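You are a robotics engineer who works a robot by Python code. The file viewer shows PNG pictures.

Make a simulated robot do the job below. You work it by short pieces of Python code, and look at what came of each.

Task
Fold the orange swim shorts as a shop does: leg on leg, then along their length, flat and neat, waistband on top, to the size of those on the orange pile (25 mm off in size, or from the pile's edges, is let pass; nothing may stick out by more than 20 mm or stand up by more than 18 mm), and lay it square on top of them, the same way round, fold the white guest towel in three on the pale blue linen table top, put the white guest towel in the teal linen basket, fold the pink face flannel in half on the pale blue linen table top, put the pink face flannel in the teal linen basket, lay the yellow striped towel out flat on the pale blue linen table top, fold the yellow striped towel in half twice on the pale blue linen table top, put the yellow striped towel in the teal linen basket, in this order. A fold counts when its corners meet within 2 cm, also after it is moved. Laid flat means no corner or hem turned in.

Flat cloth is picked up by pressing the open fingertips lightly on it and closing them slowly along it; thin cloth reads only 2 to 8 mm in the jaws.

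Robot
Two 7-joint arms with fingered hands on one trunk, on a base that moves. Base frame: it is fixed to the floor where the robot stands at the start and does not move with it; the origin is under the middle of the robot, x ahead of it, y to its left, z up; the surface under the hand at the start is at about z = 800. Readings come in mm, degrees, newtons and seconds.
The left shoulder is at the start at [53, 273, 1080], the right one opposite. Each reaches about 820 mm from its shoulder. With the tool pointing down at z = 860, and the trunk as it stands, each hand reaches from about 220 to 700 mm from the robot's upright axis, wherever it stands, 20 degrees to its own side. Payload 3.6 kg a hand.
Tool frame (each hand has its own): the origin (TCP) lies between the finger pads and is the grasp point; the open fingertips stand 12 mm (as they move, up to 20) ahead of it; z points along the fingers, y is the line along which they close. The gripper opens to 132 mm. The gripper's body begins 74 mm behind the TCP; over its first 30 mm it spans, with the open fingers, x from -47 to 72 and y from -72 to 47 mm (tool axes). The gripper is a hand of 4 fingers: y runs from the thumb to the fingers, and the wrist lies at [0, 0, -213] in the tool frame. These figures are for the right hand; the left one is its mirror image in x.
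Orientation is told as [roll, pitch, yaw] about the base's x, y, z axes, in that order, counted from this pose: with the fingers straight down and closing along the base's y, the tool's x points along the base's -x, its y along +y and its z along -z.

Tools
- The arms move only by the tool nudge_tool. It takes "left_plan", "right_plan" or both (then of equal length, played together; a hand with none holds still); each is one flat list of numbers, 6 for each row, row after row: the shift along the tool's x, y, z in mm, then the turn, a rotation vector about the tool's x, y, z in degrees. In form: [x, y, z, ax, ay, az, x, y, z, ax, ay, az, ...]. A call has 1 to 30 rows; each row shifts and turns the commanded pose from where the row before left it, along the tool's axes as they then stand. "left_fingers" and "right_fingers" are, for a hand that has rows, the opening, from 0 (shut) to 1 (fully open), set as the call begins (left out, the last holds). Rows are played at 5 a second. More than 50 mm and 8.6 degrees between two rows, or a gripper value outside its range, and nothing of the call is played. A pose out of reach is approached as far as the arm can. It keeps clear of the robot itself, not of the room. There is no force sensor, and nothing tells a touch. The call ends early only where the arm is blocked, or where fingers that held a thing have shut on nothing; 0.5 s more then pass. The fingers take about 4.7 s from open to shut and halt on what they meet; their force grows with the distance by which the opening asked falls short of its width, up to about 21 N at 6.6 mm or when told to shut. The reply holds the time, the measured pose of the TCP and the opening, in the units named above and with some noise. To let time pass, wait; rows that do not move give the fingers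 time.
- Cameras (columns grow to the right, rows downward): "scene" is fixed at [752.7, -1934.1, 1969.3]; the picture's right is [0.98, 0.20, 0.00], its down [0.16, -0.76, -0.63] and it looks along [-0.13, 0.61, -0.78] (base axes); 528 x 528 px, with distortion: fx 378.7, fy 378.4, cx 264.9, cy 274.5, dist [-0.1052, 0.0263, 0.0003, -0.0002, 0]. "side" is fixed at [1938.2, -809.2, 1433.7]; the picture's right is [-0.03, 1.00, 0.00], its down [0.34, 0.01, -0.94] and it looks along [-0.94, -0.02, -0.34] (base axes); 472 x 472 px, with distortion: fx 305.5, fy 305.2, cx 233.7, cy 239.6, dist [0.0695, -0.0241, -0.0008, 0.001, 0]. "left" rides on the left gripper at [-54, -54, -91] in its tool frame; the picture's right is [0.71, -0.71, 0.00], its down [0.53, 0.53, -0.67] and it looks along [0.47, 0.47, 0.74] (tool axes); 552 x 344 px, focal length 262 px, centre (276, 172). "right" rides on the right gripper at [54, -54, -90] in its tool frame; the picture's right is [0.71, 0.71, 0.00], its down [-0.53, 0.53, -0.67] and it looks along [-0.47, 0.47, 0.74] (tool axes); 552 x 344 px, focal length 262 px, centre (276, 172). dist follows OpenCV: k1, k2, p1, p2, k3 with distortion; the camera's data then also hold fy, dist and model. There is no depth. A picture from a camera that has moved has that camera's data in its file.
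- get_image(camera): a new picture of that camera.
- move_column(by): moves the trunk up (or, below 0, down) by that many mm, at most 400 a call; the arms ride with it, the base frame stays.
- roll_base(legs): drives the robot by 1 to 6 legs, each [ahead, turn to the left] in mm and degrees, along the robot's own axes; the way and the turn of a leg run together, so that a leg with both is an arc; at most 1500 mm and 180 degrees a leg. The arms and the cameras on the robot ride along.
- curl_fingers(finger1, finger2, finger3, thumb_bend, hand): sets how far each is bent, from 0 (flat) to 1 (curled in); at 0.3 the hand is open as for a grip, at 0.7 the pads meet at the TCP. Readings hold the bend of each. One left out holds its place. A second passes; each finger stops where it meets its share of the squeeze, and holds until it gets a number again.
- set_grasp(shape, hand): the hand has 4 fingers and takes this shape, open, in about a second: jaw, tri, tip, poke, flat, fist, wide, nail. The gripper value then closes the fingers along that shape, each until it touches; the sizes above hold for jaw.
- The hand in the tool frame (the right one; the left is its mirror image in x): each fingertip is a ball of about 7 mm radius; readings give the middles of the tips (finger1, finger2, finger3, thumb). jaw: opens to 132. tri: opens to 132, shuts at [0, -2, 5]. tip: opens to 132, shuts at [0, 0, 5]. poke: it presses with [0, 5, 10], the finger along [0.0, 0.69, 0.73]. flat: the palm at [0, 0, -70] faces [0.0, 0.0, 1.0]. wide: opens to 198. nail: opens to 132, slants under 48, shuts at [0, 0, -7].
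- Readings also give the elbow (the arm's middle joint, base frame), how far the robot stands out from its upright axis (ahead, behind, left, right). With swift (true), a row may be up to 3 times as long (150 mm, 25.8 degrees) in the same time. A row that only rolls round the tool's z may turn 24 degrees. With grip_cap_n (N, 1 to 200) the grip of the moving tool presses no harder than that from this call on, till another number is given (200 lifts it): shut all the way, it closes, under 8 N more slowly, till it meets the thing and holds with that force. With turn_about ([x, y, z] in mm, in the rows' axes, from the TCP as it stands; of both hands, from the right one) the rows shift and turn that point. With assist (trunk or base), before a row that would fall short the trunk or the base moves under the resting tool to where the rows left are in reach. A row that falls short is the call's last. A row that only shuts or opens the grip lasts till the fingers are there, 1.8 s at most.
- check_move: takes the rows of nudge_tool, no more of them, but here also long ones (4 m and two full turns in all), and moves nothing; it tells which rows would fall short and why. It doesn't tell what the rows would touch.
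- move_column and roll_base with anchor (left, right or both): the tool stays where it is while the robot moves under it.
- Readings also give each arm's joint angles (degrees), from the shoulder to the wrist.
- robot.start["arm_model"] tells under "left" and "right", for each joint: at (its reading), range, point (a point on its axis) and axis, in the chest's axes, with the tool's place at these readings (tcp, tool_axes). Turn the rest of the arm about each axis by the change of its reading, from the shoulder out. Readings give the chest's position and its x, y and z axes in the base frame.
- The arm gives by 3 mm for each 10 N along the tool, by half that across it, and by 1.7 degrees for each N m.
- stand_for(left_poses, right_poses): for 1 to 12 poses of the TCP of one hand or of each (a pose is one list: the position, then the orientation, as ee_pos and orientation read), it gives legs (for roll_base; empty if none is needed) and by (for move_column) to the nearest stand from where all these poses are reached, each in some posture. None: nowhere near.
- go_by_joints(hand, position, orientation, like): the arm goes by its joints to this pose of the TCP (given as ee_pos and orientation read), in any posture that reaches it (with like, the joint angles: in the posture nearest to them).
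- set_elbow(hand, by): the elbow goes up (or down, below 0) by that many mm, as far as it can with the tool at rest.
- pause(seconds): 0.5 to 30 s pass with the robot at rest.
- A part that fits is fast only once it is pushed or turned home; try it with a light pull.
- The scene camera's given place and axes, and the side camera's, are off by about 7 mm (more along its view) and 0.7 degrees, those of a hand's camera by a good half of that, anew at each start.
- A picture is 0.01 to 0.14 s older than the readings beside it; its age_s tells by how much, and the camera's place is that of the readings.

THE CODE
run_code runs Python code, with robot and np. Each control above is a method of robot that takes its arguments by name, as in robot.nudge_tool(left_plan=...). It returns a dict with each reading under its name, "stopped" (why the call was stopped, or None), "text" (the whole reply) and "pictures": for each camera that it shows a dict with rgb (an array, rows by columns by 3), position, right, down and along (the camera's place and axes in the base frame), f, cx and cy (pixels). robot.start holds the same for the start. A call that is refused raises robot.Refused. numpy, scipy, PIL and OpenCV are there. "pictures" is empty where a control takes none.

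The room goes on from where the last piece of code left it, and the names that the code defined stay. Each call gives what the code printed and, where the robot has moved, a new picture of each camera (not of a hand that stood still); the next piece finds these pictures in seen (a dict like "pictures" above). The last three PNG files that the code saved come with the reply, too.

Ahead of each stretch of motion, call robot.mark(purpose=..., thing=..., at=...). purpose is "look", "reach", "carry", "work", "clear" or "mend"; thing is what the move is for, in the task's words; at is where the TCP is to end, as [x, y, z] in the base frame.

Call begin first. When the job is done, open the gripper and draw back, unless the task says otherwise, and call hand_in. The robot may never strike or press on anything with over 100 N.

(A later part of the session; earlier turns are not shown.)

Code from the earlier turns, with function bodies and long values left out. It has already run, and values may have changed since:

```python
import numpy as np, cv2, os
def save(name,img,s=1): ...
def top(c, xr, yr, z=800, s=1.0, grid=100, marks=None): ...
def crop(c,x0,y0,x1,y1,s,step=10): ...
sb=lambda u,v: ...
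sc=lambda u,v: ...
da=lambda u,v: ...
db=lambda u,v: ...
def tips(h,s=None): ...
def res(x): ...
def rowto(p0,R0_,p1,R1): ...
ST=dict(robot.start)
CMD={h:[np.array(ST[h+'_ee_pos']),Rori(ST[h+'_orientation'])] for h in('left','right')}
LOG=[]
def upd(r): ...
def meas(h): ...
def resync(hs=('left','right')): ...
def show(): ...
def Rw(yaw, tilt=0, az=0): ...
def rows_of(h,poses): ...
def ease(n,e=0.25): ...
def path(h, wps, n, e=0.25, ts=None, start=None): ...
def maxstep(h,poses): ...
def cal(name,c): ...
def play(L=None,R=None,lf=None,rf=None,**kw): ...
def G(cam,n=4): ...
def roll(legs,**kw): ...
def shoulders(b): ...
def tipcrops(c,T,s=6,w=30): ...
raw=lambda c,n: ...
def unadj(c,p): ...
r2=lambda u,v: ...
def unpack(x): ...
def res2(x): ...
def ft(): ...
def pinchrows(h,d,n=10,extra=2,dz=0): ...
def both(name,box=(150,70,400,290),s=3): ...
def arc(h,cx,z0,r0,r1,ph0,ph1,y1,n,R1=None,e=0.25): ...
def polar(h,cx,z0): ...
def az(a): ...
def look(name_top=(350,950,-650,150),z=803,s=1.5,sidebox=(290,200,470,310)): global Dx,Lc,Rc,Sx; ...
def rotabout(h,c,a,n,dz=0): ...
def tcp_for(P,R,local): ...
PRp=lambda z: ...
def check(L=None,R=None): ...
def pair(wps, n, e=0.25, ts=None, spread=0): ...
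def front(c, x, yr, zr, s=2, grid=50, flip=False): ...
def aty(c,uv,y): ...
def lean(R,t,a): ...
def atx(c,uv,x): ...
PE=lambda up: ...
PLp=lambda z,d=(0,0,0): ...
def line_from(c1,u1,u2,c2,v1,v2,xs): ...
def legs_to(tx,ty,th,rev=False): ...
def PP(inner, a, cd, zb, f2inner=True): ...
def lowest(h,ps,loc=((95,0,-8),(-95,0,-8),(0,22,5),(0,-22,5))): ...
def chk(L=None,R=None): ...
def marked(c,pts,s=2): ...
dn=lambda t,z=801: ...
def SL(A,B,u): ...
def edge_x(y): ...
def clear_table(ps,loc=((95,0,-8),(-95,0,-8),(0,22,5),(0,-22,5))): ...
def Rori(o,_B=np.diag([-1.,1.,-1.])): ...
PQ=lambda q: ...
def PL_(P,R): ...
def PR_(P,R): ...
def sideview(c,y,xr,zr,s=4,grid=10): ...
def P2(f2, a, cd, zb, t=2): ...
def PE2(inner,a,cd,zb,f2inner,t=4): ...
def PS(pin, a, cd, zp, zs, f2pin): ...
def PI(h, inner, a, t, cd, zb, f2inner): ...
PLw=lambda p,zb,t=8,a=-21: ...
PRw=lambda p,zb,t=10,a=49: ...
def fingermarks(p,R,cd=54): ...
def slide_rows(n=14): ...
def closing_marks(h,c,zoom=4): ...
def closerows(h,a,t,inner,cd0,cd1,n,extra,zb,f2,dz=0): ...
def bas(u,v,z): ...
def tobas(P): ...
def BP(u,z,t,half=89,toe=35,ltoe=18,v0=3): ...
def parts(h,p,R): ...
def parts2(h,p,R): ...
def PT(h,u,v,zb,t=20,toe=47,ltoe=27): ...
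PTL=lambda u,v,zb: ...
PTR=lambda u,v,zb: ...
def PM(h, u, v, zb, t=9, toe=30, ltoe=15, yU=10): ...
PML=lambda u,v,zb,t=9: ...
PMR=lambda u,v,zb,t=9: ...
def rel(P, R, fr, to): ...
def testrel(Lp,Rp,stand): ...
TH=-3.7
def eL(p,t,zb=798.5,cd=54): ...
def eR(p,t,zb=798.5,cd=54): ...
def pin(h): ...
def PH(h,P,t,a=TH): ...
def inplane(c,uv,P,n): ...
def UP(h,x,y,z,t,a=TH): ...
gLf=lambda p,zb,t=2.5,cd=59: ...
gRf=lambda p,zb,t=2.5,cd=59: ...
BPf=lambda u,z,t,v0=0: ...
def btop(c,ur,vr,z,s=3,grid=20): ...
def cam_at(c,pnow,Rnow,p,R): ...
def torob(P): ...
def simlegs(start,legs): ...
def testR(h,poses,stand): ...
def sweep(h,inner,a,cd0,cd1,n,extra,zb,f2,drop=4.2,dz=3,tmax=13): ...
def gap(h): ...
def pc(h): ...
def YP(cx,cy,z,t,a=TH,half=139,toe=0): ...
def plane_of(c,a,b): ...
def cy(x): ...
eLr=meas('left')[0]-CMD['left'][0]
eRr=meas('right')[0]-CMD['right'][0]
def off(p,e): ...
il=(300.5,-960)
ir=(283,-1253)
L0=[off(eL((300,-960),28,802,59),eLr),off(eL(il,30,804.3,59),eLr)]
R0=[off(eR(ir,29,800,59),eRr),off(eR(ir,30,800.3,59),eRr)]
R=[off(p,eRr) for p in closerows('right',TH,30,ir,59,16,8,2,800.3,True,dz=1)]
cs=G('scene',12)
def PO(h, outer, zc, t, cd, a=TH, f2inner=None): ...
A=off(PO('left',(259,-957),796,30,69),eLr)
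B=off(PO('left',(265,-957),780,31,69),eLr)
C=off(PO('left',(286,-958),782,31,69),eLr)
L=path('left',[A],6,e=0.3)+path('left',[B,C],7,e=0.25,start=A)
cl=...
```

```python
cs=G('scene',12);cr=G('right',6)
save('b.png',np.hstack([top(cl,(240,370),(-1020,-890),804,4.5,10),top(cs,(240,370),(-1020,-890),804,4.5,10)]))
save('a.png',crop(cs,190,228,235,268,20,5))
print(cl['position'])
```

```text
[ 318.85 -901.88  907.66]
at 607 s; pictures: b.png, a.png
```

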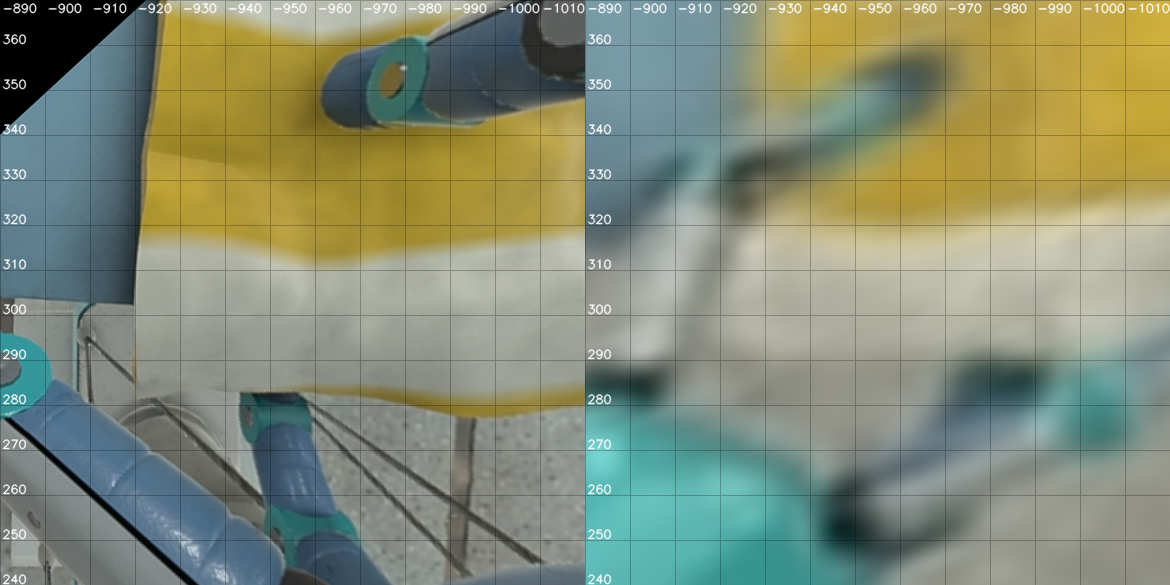

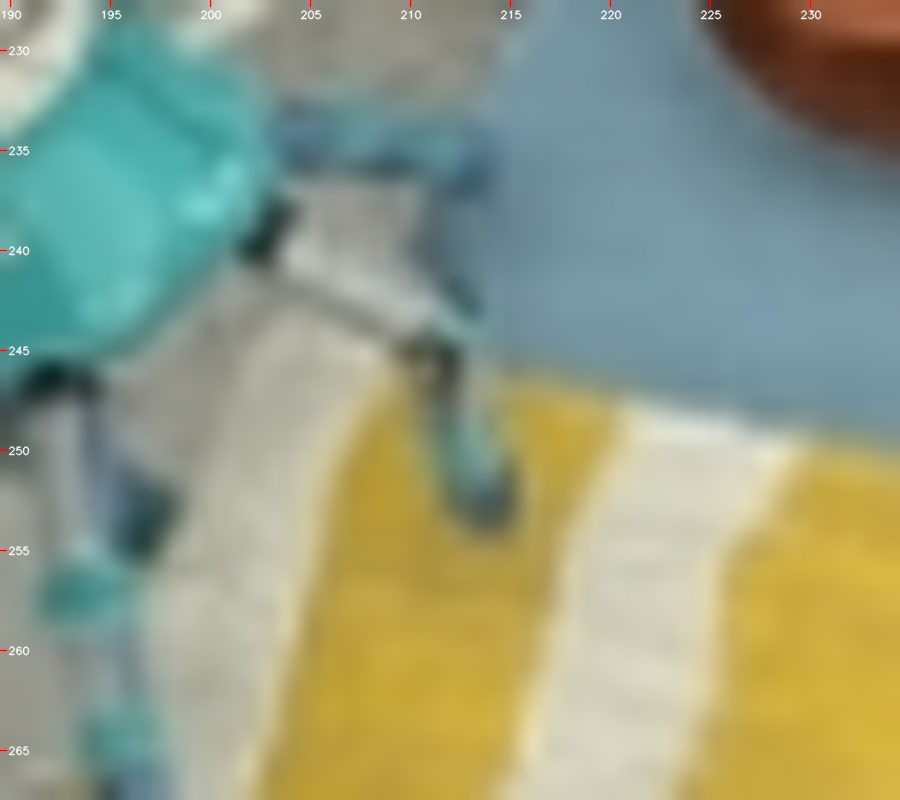

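```python
cds=np.r_[69,np.linspace(63,15,10),15,15]
xs=np.r_[285,284,283.5,283.5,284,284.5,285,285,285,285,285,285,285];zs=np.r_[786,792,797,800,802,803,804,804,804,804,804,804,804]
L=[off(PO('left',(x,-958),z,31,cd),eLr) for x,z,cd in zip(xs,zs,cds)]
play(L[:1],None);play(L[1:],None,lf=0);show();print(tips('left',ST).round(1),gap('left'),gap('right'),ST['left_bend'])
cl=G('left',6)
save('a.png',crop(cl,150,50,400,260,4,20))
```

```text
left [290.4, -959.5, 813.2] [-31.1, 0.6, 86.8] err [2.79 1.72 2.79] w 0.0 q [43.0, 30.5, -98.5, 120.6, 3.7, -89.8, -72.0] elb [222.1, -667.0, 1063.2]
right [273.8, -1252.6, 809.6] [30.2, 0.4, -93.9] err [0.74 3.26 4.1 ] w 0.0 q [3.7, 36.3, -62.4, 126.9, -11.5, -85.1, 72.5] elb [21.2, -1501.1, 1000.0]
t 610.3 base [-23.9, -1053.4, -1.0] chest [14.5, -1069.3, 1269.3] [-542.0, 134.0]
[[  292.3  -867.9   817.3]
 [  290.   -959.7   802.6]
 [  282.6 -1050.2   819.5]
 [  299.3  -960.1   810. ]] 11.9 12.9 [0.11, 0.68, 0.11, 0.7]
at 610 s; pictures: scene, left, side, a.png
```

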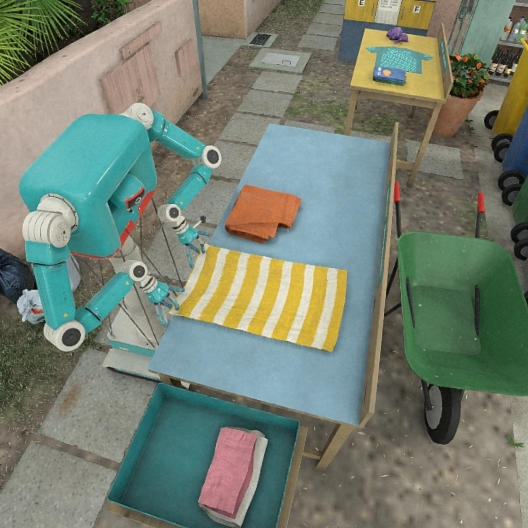

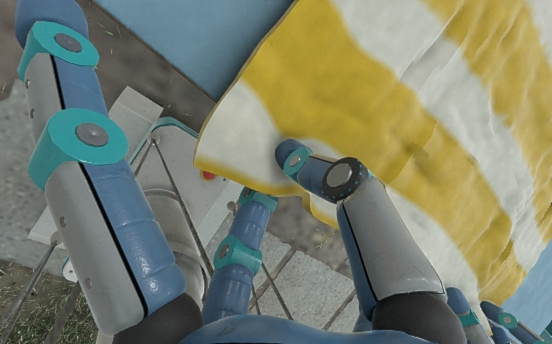

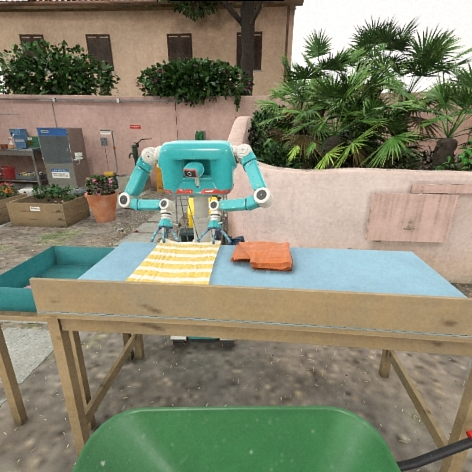

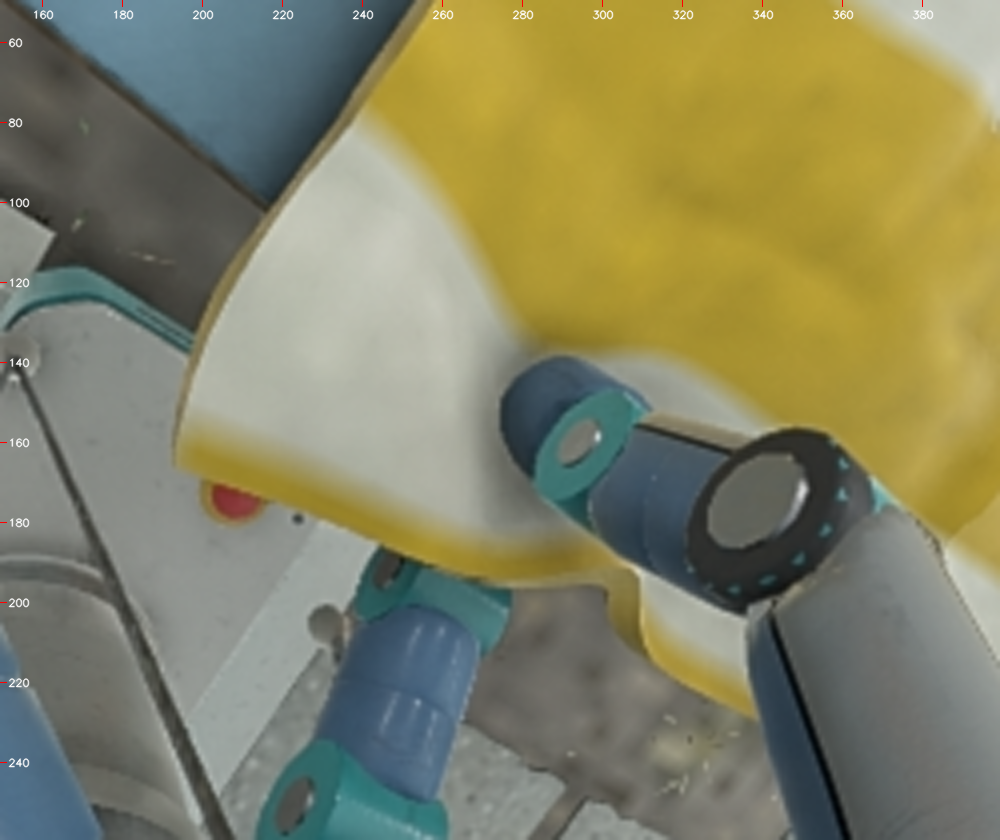

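```python
kL=pin('left');kR=pin('right');print(kL,kR,pc('left'),pc('right'))
def pm(h):p,R=meas(h);return p+R@(kL if h=='left' else kR)
print(pm('left'),pm('right'))
cs=G('scene',8);save('a.png',top(cs,(230,1020),(-1420,-800),803,1.1,50))
W=[YP(285,-1116,845,29,-3.2,145),YP(285,-1160,960,25,-3.5,144),YP(290,-1188,1135,18,-3.7,144)]
L=path('left',[w[0] for w in W],20,e=0.25,ts=[4.5,11,20]);R=path('right',[w[1] for w in W],20,e=0.25,ts=[4.5,11,20])
if check(L,R):
    robot.mark(purpose='work',thing='yellow striped towel',at=[620.,-1315.,820.])
    play(L,R);show();print(gap('left'),gap('right'))
    cs=G('scene',8);cl=G('left',4)
    save('c.png',top(cs,(230,1020),(-1420,-800),803,1.1,50))
```

```text
[ 0.1  -0.1   8.15] [0.1 3.1 7.3] [ 291.88 -961.59  803.48] [  279.38 -1256.17   800.72]
[ 294.68 -959.91  806.27] [  280.15 -1252.9    804.85]
left n 20 max step 24.6 0.9
right n 20 max step 24.4 0.9
right hand would fall short: row 10, 11, 12, 13, 14, 15, 16, 17, 18, 19, 20 (row 10: joint 3, 4 at its end (1 is at the shoulder); short by 21.0 mm and 1.0 degrees; another posture of the arm reaches the last pose; with assist the robot looks for a place from which the rows are in reach)
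at 610 s; pictures: scene, side, a.png
```

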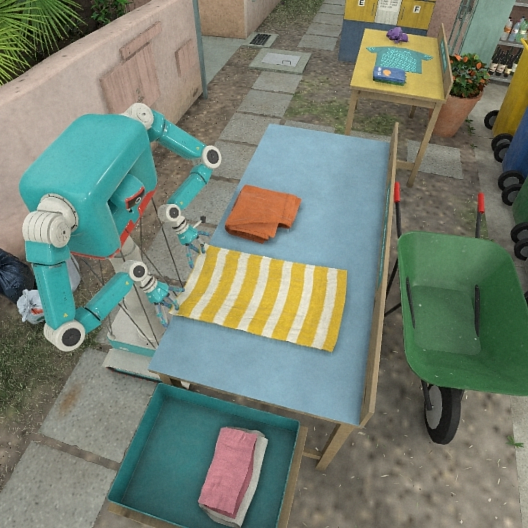

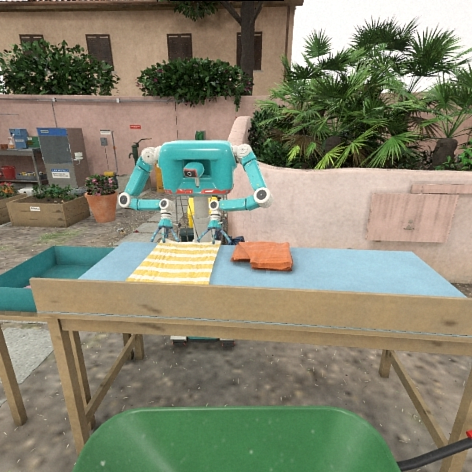

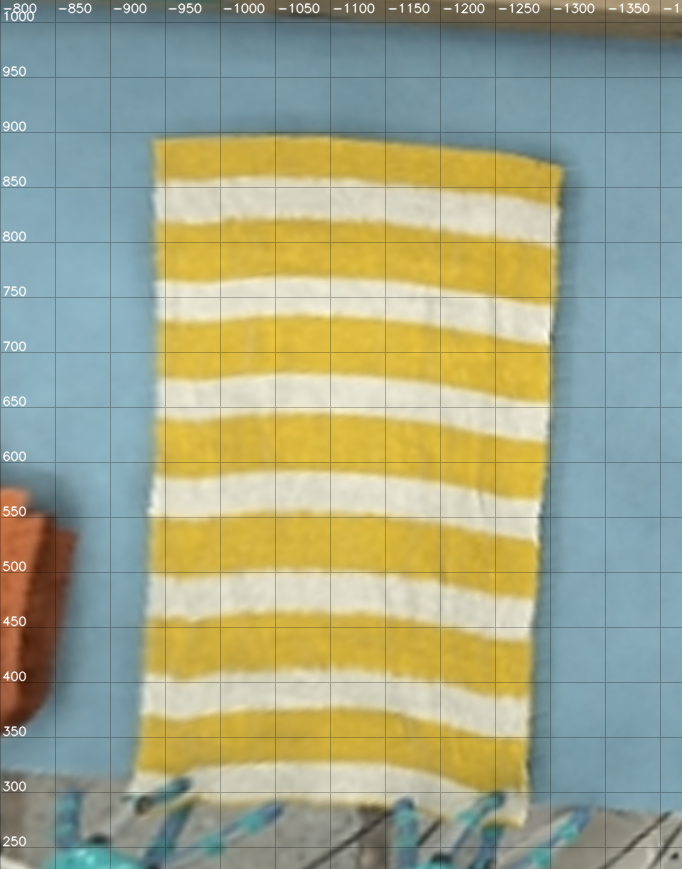

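```python
W=[YP(292,-1116,845,25,-3.2,145),YP(308,-1160,960,10,-3.5,144),YP(322,-1188,1165,0,-3.7,144)]
L=path('left',[w[0] for w in W],21,e=0.25,ts=[4.5,11,21]);R=path('right',[w[1] for w in W],21,e=0.25,ts=[4.5,11,21])
if check(L,R):
    robot.mark(purpose='work',thing='yellow striped towel',at=[620.,-1315.,820.])
    play(L,R);show();print(gap('left'),gap('right'))
    cs=G('scene',8);cl=G('left',4)
    save('c.png',top(cs,(230,1020),(-1420,-800),803,1.1,50))
```

```text
left n 21 max step 24.9 2.7
right n 21 max step 24.9 2.7
every row is in reach
left [332.9, -1040.8, 1174.2] [0.1, 0.1, 86.3] err [1.7  3.39 1.05] w 0.0 q [95.3, 32.4, -60.9, 113.1, 102.0, -98.4, -81.0] elb [324.9, -741.0, 1343.1]
right [309.4, -1328.2, 1175.7] [-0.1, 0.0, -93.9] err [-0.21  3.4   3.4 ] w 0.0 q [75.4, 74.1, -44.0, 135.5, 110.5, -102.3, 84.1] elb [192.9, -1582.9, 1327.0]
t 615.8 base [-23.9, -1053.4, -1.0] chest [14.8, -1069.3, 1269.0] [-542.0, 134.0]
9.9 12.9
at 616 s; pictures: scene, right, left, side, c.png
```

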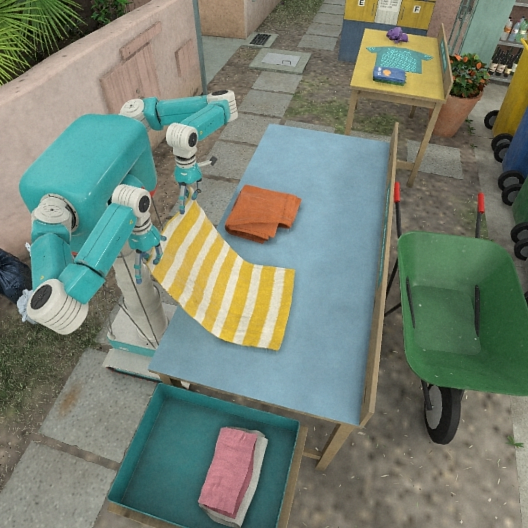

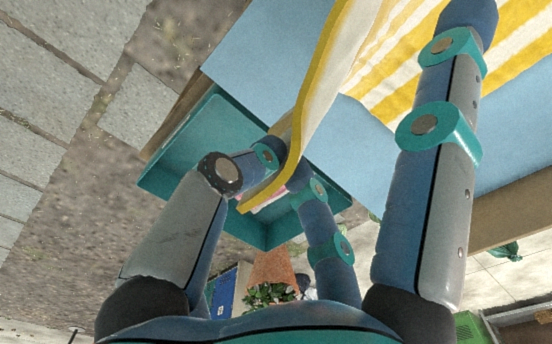

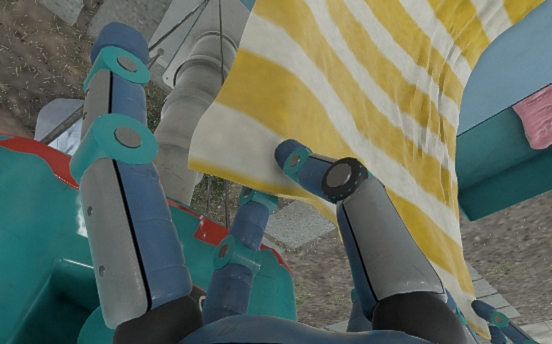

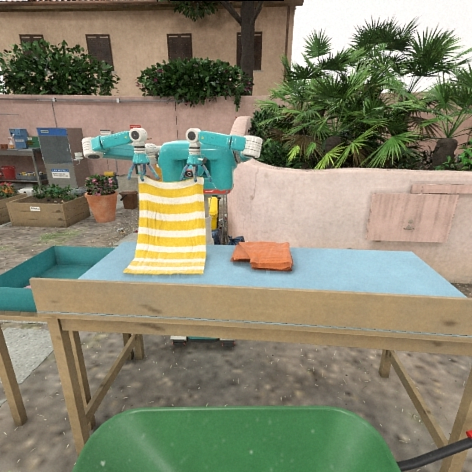

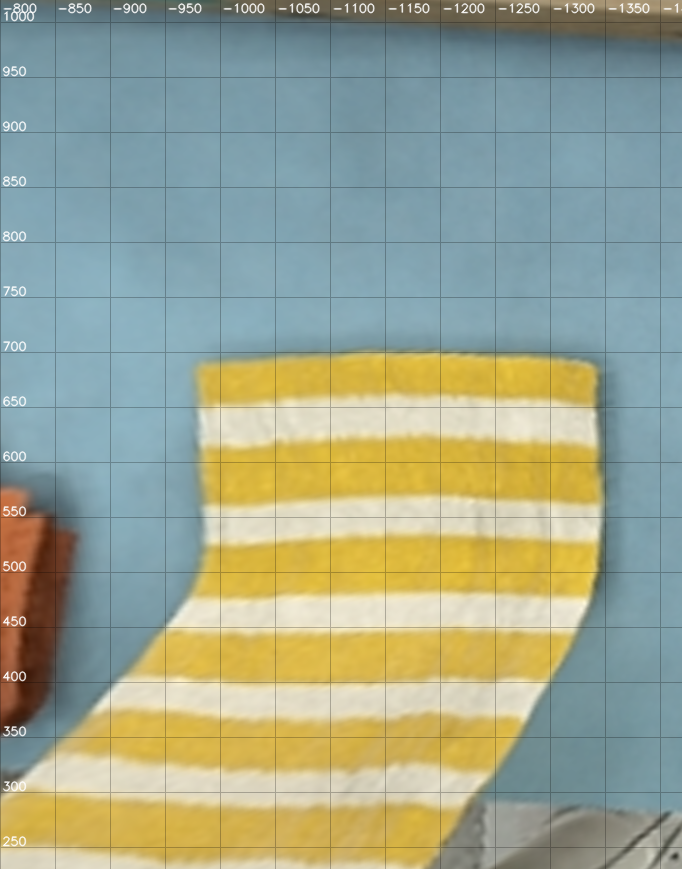

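```python
W=[YP(316,-1177,1194,-2,-1,144)]
L=path('left',[w[0] for w in W],4,e=0.4);R=path('right',[w[1] for w in W],4,e=0.4)
if check(L,R):
    play(L,R)
    roll([[118,0]]);show()
    upd(robot.move_column(by=-160));resync();show();print(gap('left'),gap('right'));print(pc('left'),pc('right'))
    cs=G('scene',8);cl=G('left',4);cr=G('right',4)
    save('c.png',top(cs,(230,800),(-1420,-850),803,1.6,50))
    save('b.png',np.vstack([cl['rgb'],cr['rgb']]),1.6)
```

```text
left n 4 max step 10.7 1.1
right n 4 max step 9.9 1.1
every row is in reach
left [435.7, -1030.8, 1203.6] [1.8, 0.0, 89.1] err [0. 0. 0.] w 0.0 q [98.3, 32.7, -58.4, 111.4, 107.7, -100.7, -77.7] elb [437.9, -747.0, 1362.0]
right [426.3, -1319.5, 1204.9] [-1.9, -0.1, -91.1] err [0. 0. 0.] w 0.0 q [84.4, 76.7, -50.3, 131.3, 116.5, -100.9, 77.8] elb [301.9, -1582.0, 1359.9]
t 619.6 base [90.0, -1054.5, -0.7] chest [128.1, -1059.7, 1267.9] [-542.0, 133.0]
left [435.9, -1027.4, 1042.9] [1.7, 0.0, 89.2] err [0. 0. 0.] w 0.0 q [92.6, 27.5, -48.5, 112.2, 102.6, -111.3, -73.7] elb [456.0, -762.1, 1153.0]
right [425.5, -1320.4, 1042.9] [-2.2, -0.6, -91.2] err [0. 0. 0.] w 0.0 q [80.7, 74.8, -42.5, 132.0, 116.0, -105.3, 80.6] elb [319.0, -1581.0, 1178.9]
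t 622.3 base [89.8, -1054.5, -0.7] chest [132.0, -1058.4, 1107.7] [-382.0, 293.0]
9.9 12.9
[  435.76 -1027.5   1034.75] [  428.32 -1320.44  1035.49]
at 624 s; pictures: scene, right, left, side, c.png, b.png
```

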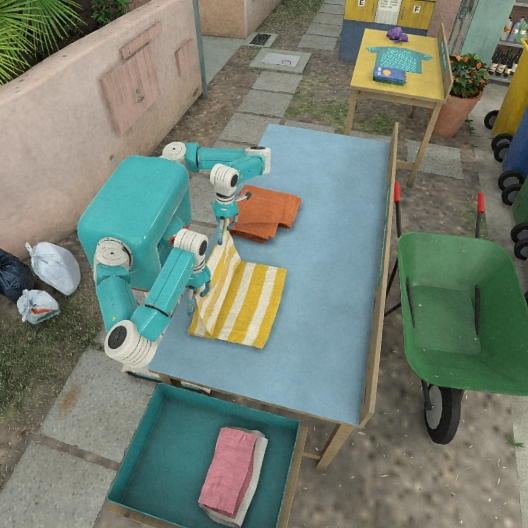

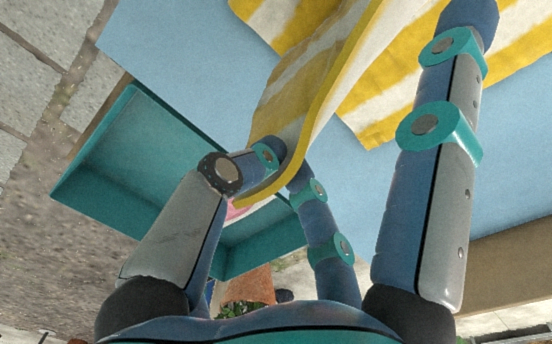

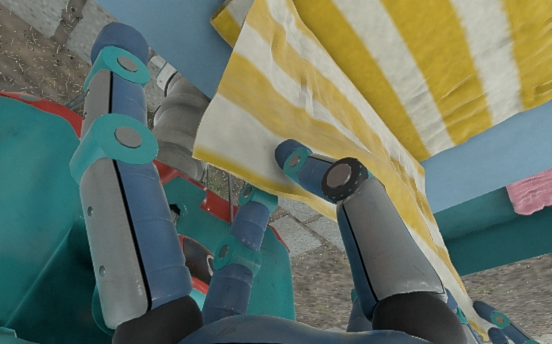

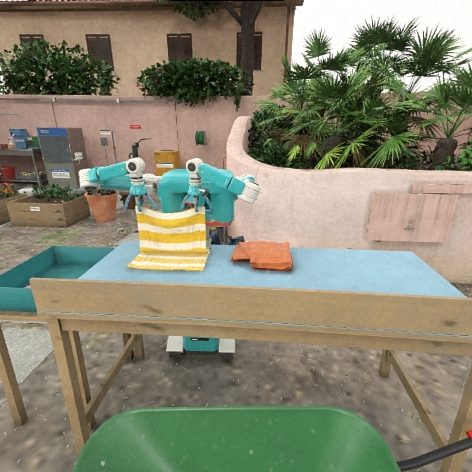

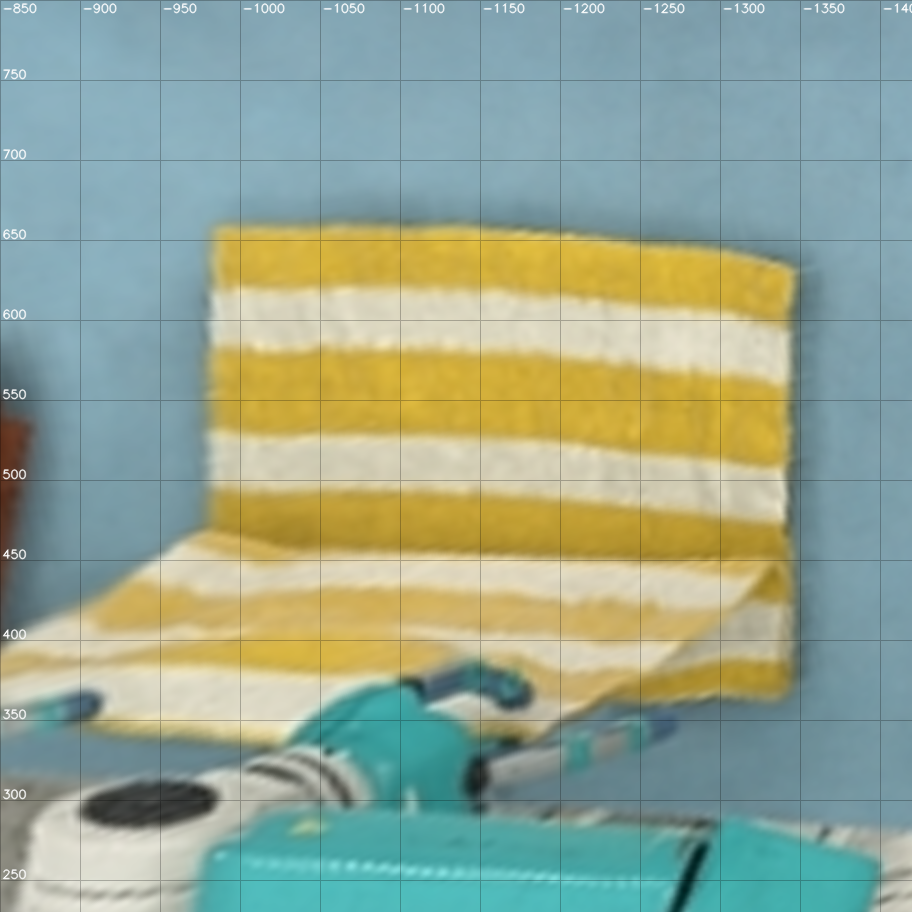

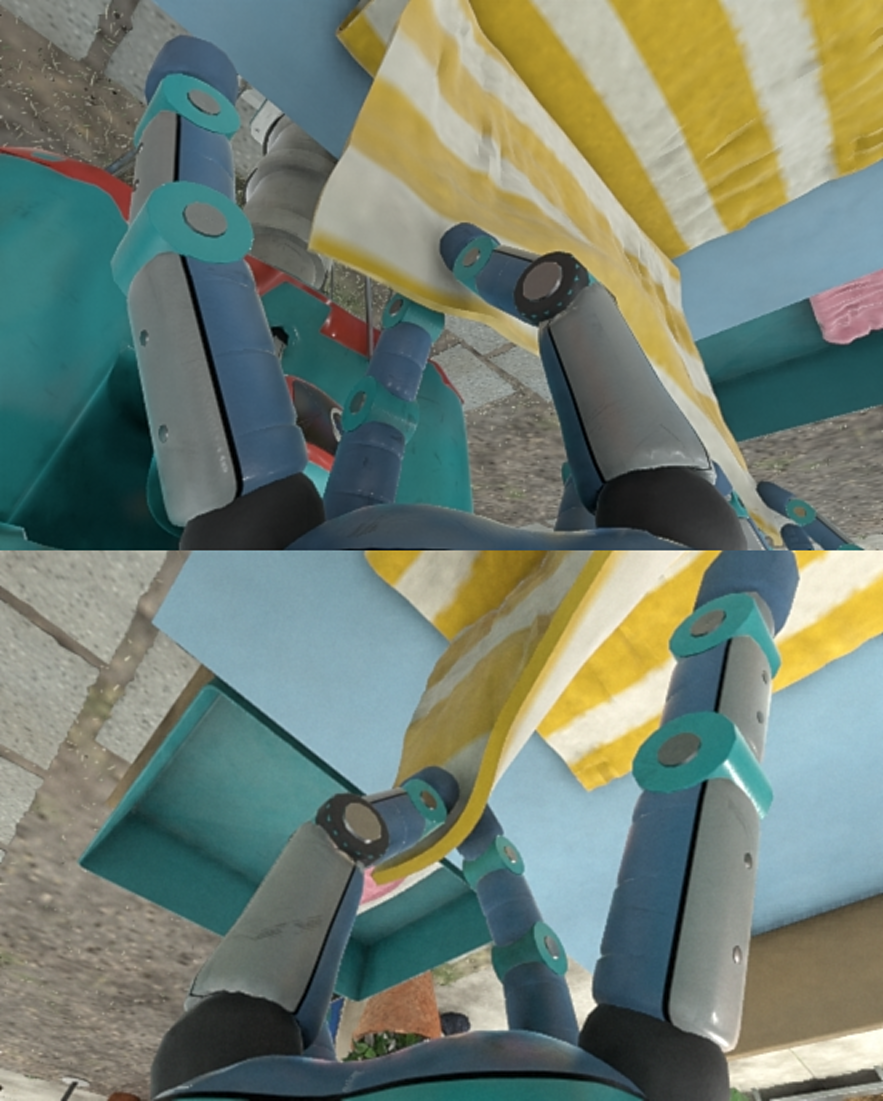

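```python
for t1,x1 in ((-20,352),(-28,352),(-20,365)):
    W=[YP(412,-1170,1135,-8,-2,144),YP(x1+10,-1162,1115,t1,-3.5,144),YP(x1,-1160,1075,t1,-3.7,144),YP(x1+4,-1160,1020,t1,-3.7,144)]
    L=path('left',[w[0] for w in W],16,e=0.25);R=path('right',[w[1] for w in W],16,e=0.25)
    print(t1,x1);check(L,R)
cd_=G('side',8);save('a.png',crop(cd_,115,195,225,285,9,10));save('b.png',crop(cs,175,220,300,360,7,10))
```

```text
-20 352
left n 16 max step 23.5 3.8
right n 16 max step 23.4 3.8
every row is in reach
-28 352
left n 16 max step 25.6 4.3
right n 16 max step 25.5 4.3
every row is in reach
-20 365
left n 16 max step 23.5 3.8
right n 16 max step 23.4 3.8
every row is in reach
at 624 s; pictures: scene, side, a.png, b.png
```

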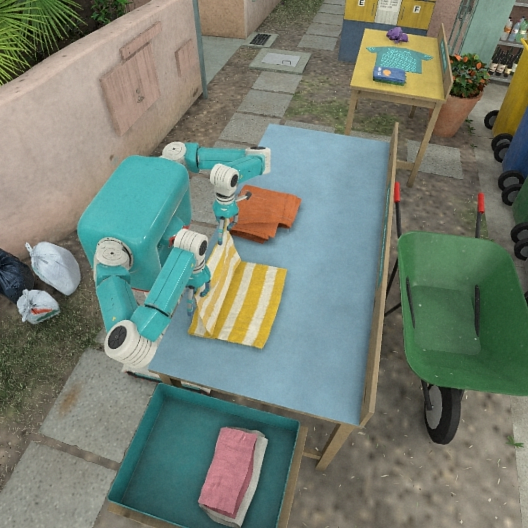

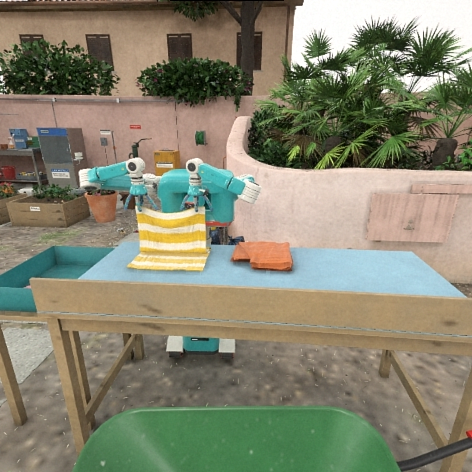

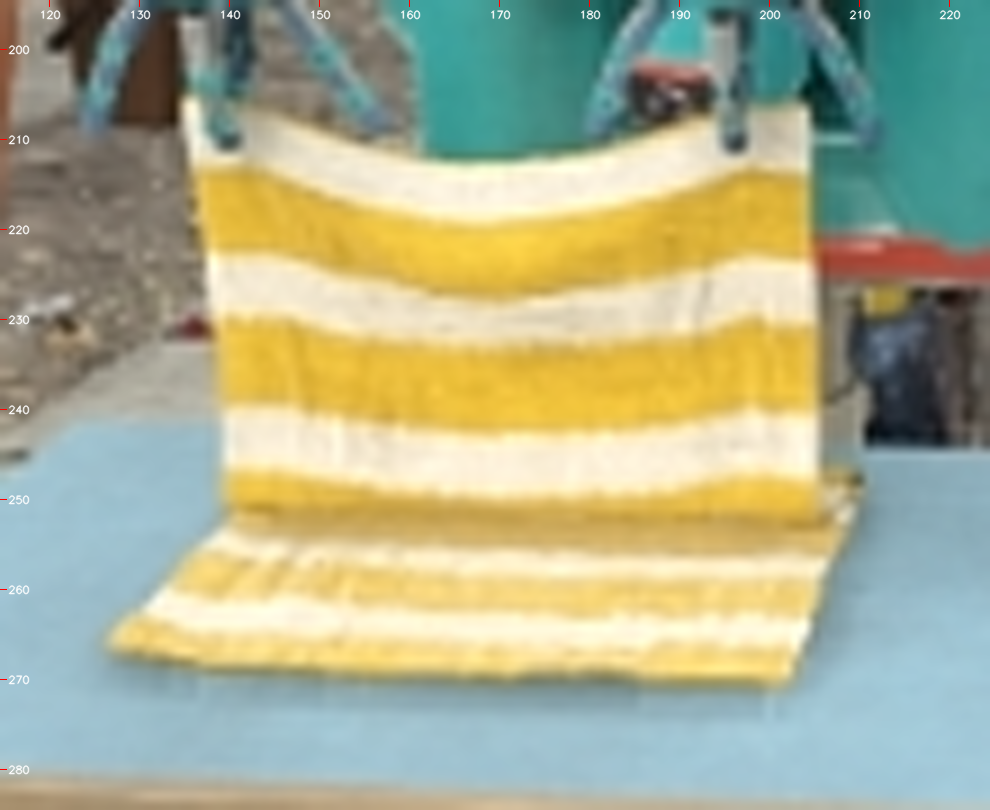

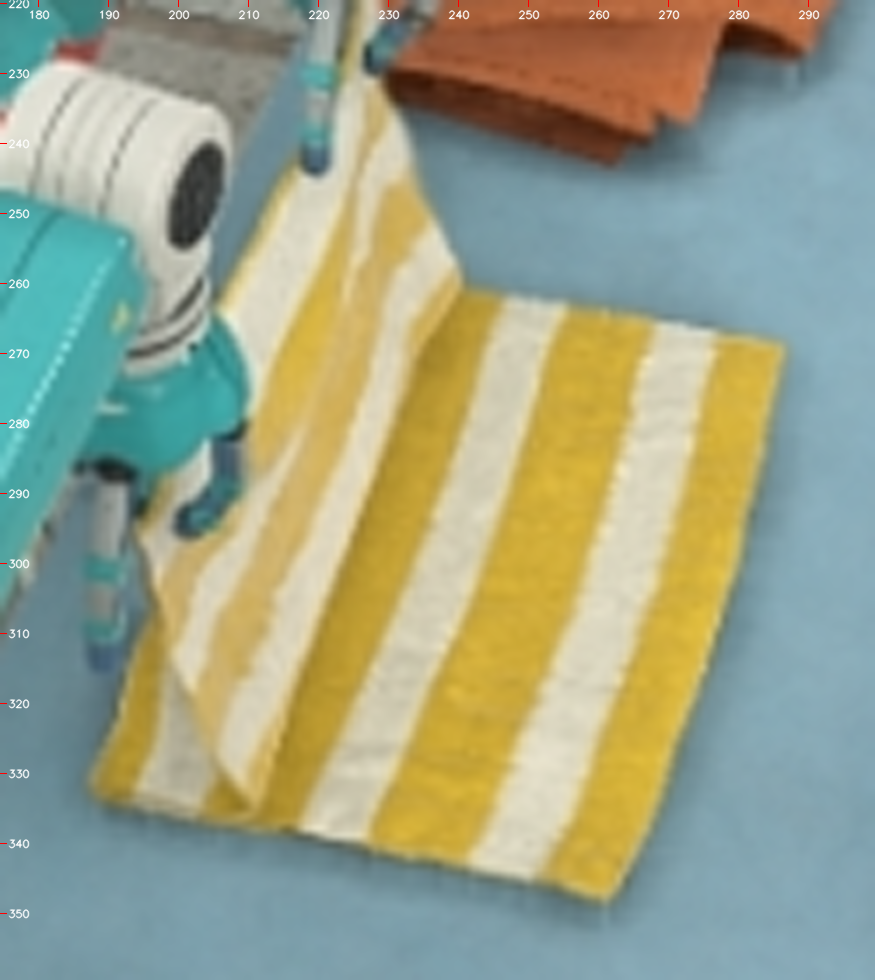

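```python
t1=-20;x1=356
W=[YP(415,-1171,1130,-8,-2,147),YP(x1+12,-1166,1115,t1,-3.5,148),YP(x1,-1164,1078,t1,-3.7,148),YP(x1+8,-1164,1025,t1,-3.7,148)]
L=path('left',[w[0] for w in W],17,e=0.25);R=path('right',[w[1] for w in W],17,e=0.25)
if check(L,R):
    play(L,R);show();print(gap('left'),gap('right'))
    cs=G('scene',8);cl=G('left',4);cr=G('right',4)
    save('c.png',top(cs,(230,800),(-1420,-850),803,1.6,50))
    save('b.png',np.vstack([cl['rgb'],cr['rgb']]),1.6)
```

```text
left n 17 max step 20.7 3.4
right n 17 max step 20.6 3.4
every row is in reach
left [375.6, -1017.0, 1032.9] [20.2, 0.0, 86.1] err [-0.65 -0.62  0.21] w 0.0 q [102.7, 36.8, -65.7, 114.2, 126.3, -91.1, -81.6] elb [442.1, -732.9, 1213.7]
right [354.8, -1312.7, 1032.2] [-19.8, 0.2, -93.7] err [ 0.77 -0.94 -0.72] w 0.0 q [94.5, 82.0, -64.5, 136.1, 133.0, -94.4, 80.0] elb [292.1, -1587.0, 1222.0]
t 628.2 base [89.8, -1054.5, -0.7] chest [132.4, -1058.5, 1107.8] [-382.0, 293.0]
10.5 12.9
at 628 s; pictures: scene, right, left, side, c.png, b.png
```

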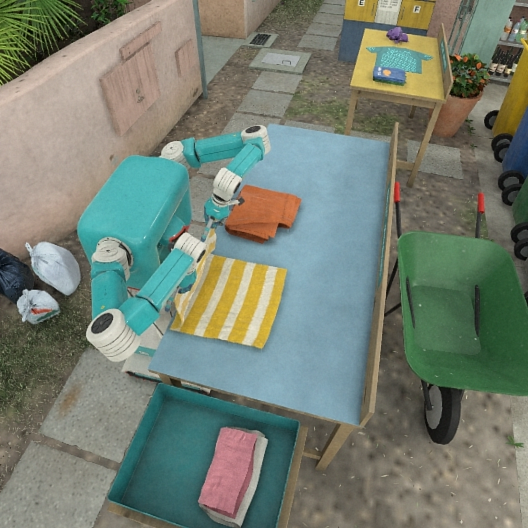

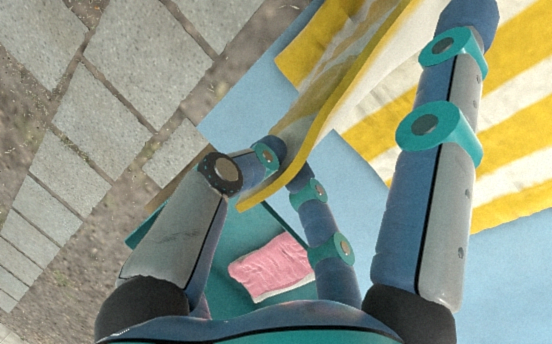

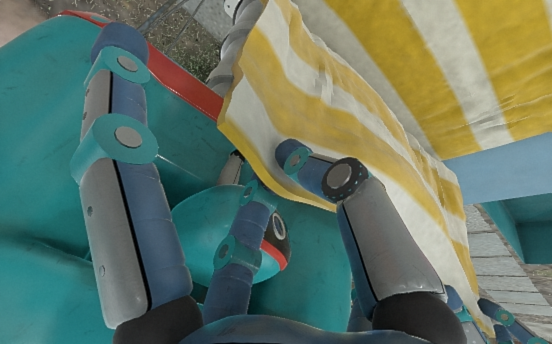

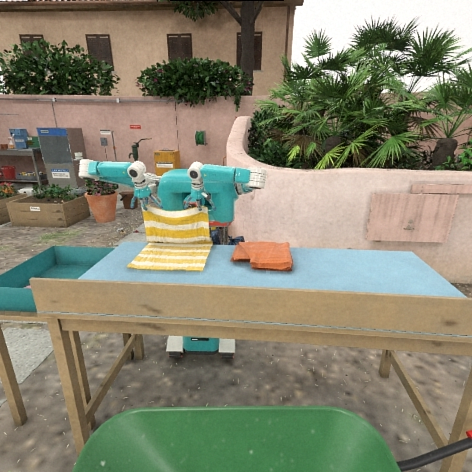

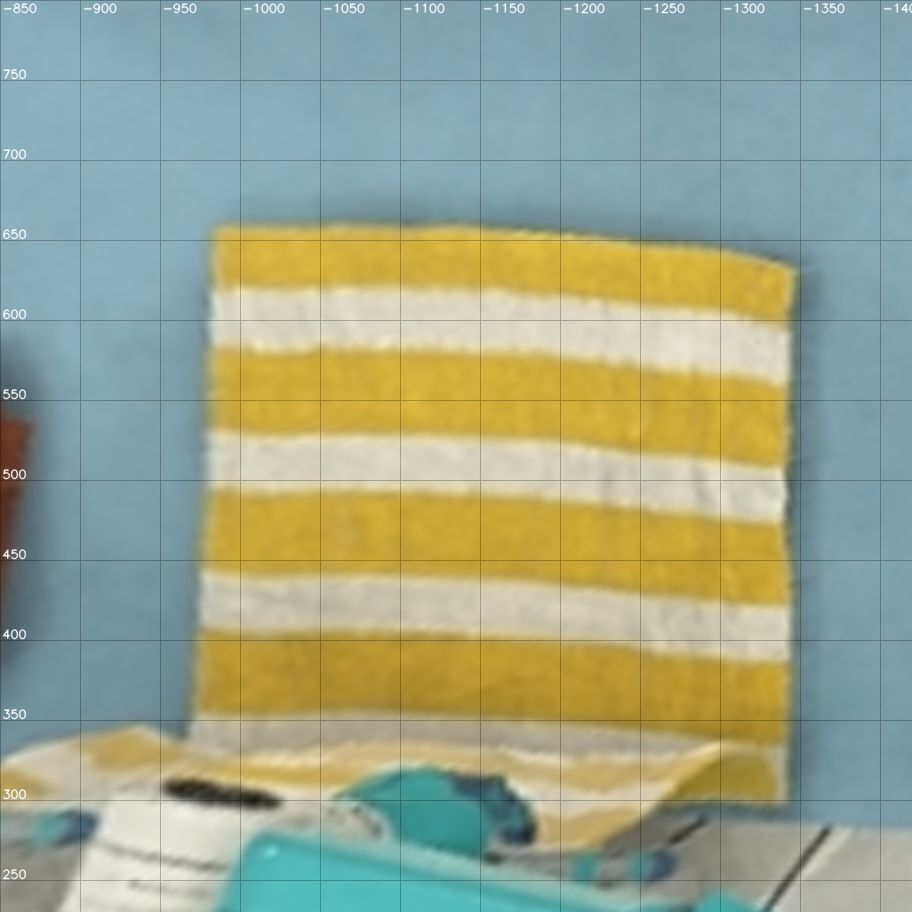

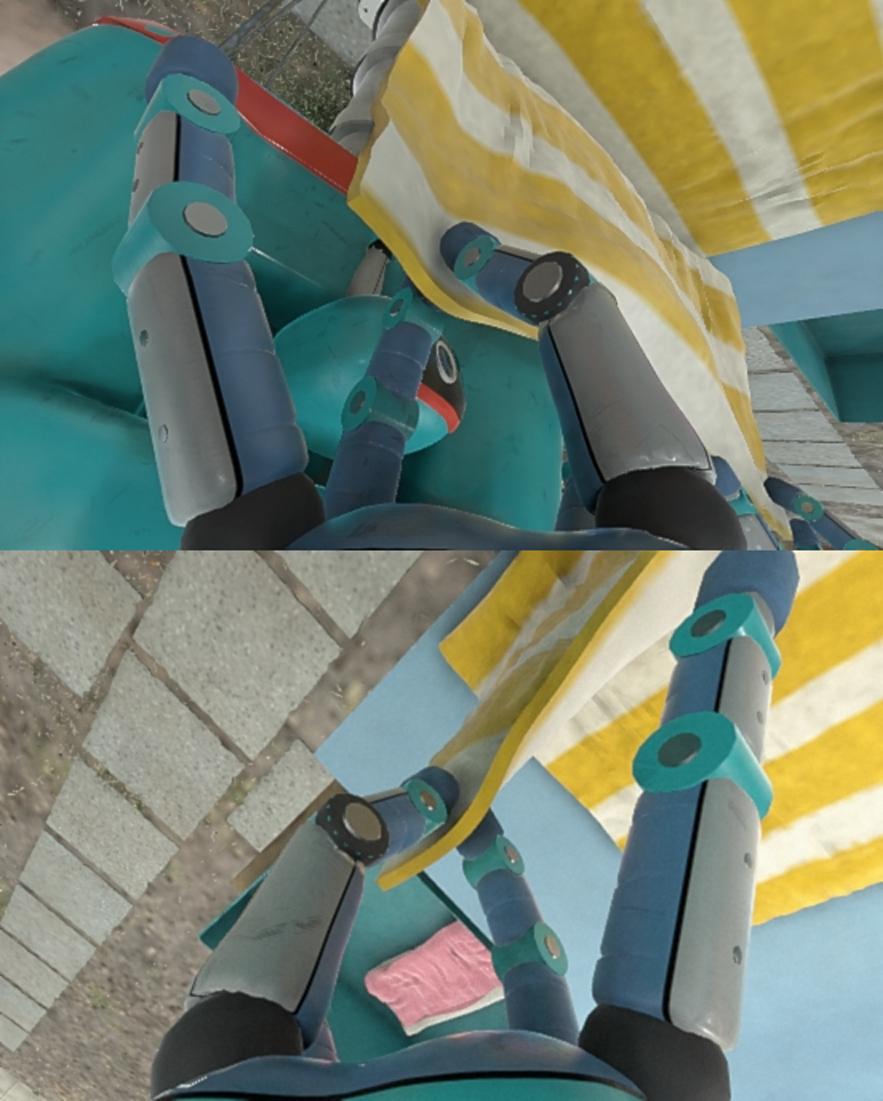

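```python
W=[YP(450,-1168,965,-20,-3.7,149),YP(535,-1172,888,-21,-3.7,149),YP(580,-1174,846,-22,-3.7,149)]
L=path('left',[w[0] for w in W],15,e=0.3);R=path('right',[w[1] for w in W],15,e=0.3)
if check(L,R):
    play(L,R);show();print(gap('left'),gap('right'),pm('left'),pm('right'))
    cs=G('scene',8);cl=G('left',6);cr=G('right',6)
    save('c.png',top(cs,(230,800),(-1420,-850),806,1.6,50))
    save('b.png',np.vstack([cl['rgb'],cr['rgb']]),1.6)
    save('a.png',np.hstack([top(cl,(540,690),(-1090,-940),804,4,10),top(cr,(520,670),(-1400,-1250),804,4,10)]))
```

```text
left n 15 max step 22.6 0.4
right n 15 max step 22.6 0.4
every row is in reach
left [591.5, -1027.2, 854.0] [22.2, -0.4, 86.3] err [-1.08 -1.8   0.41] w 0.0 q [87.9, 16.8, -78.2, 54.7, 105.2, -96.0, -128.2] elb [454.0, -811.8, 1101.9]
right [572.0, -1322.9, 855.4] [-21.9, 0.0, -93.7] err [ 1.76 -0.12  1.47] w 0.0 q [78.9, 53.1, -78.4, 83.0, 105.7, -93.4, 47.6] elb [397.0, -1505.0, 1119.0]
t 632.5 base [89.8, -1054.5, -0.7] chest [132.0, -1058.3, 1114.0] [-382.0, 293.0]
10.5 12.9 [  588.52 -1027.05   846.42] [  572.16 -1322.81   847.47]
at 633 s; pictures: scene, right, left, side, c.png, b.png, a.png
```

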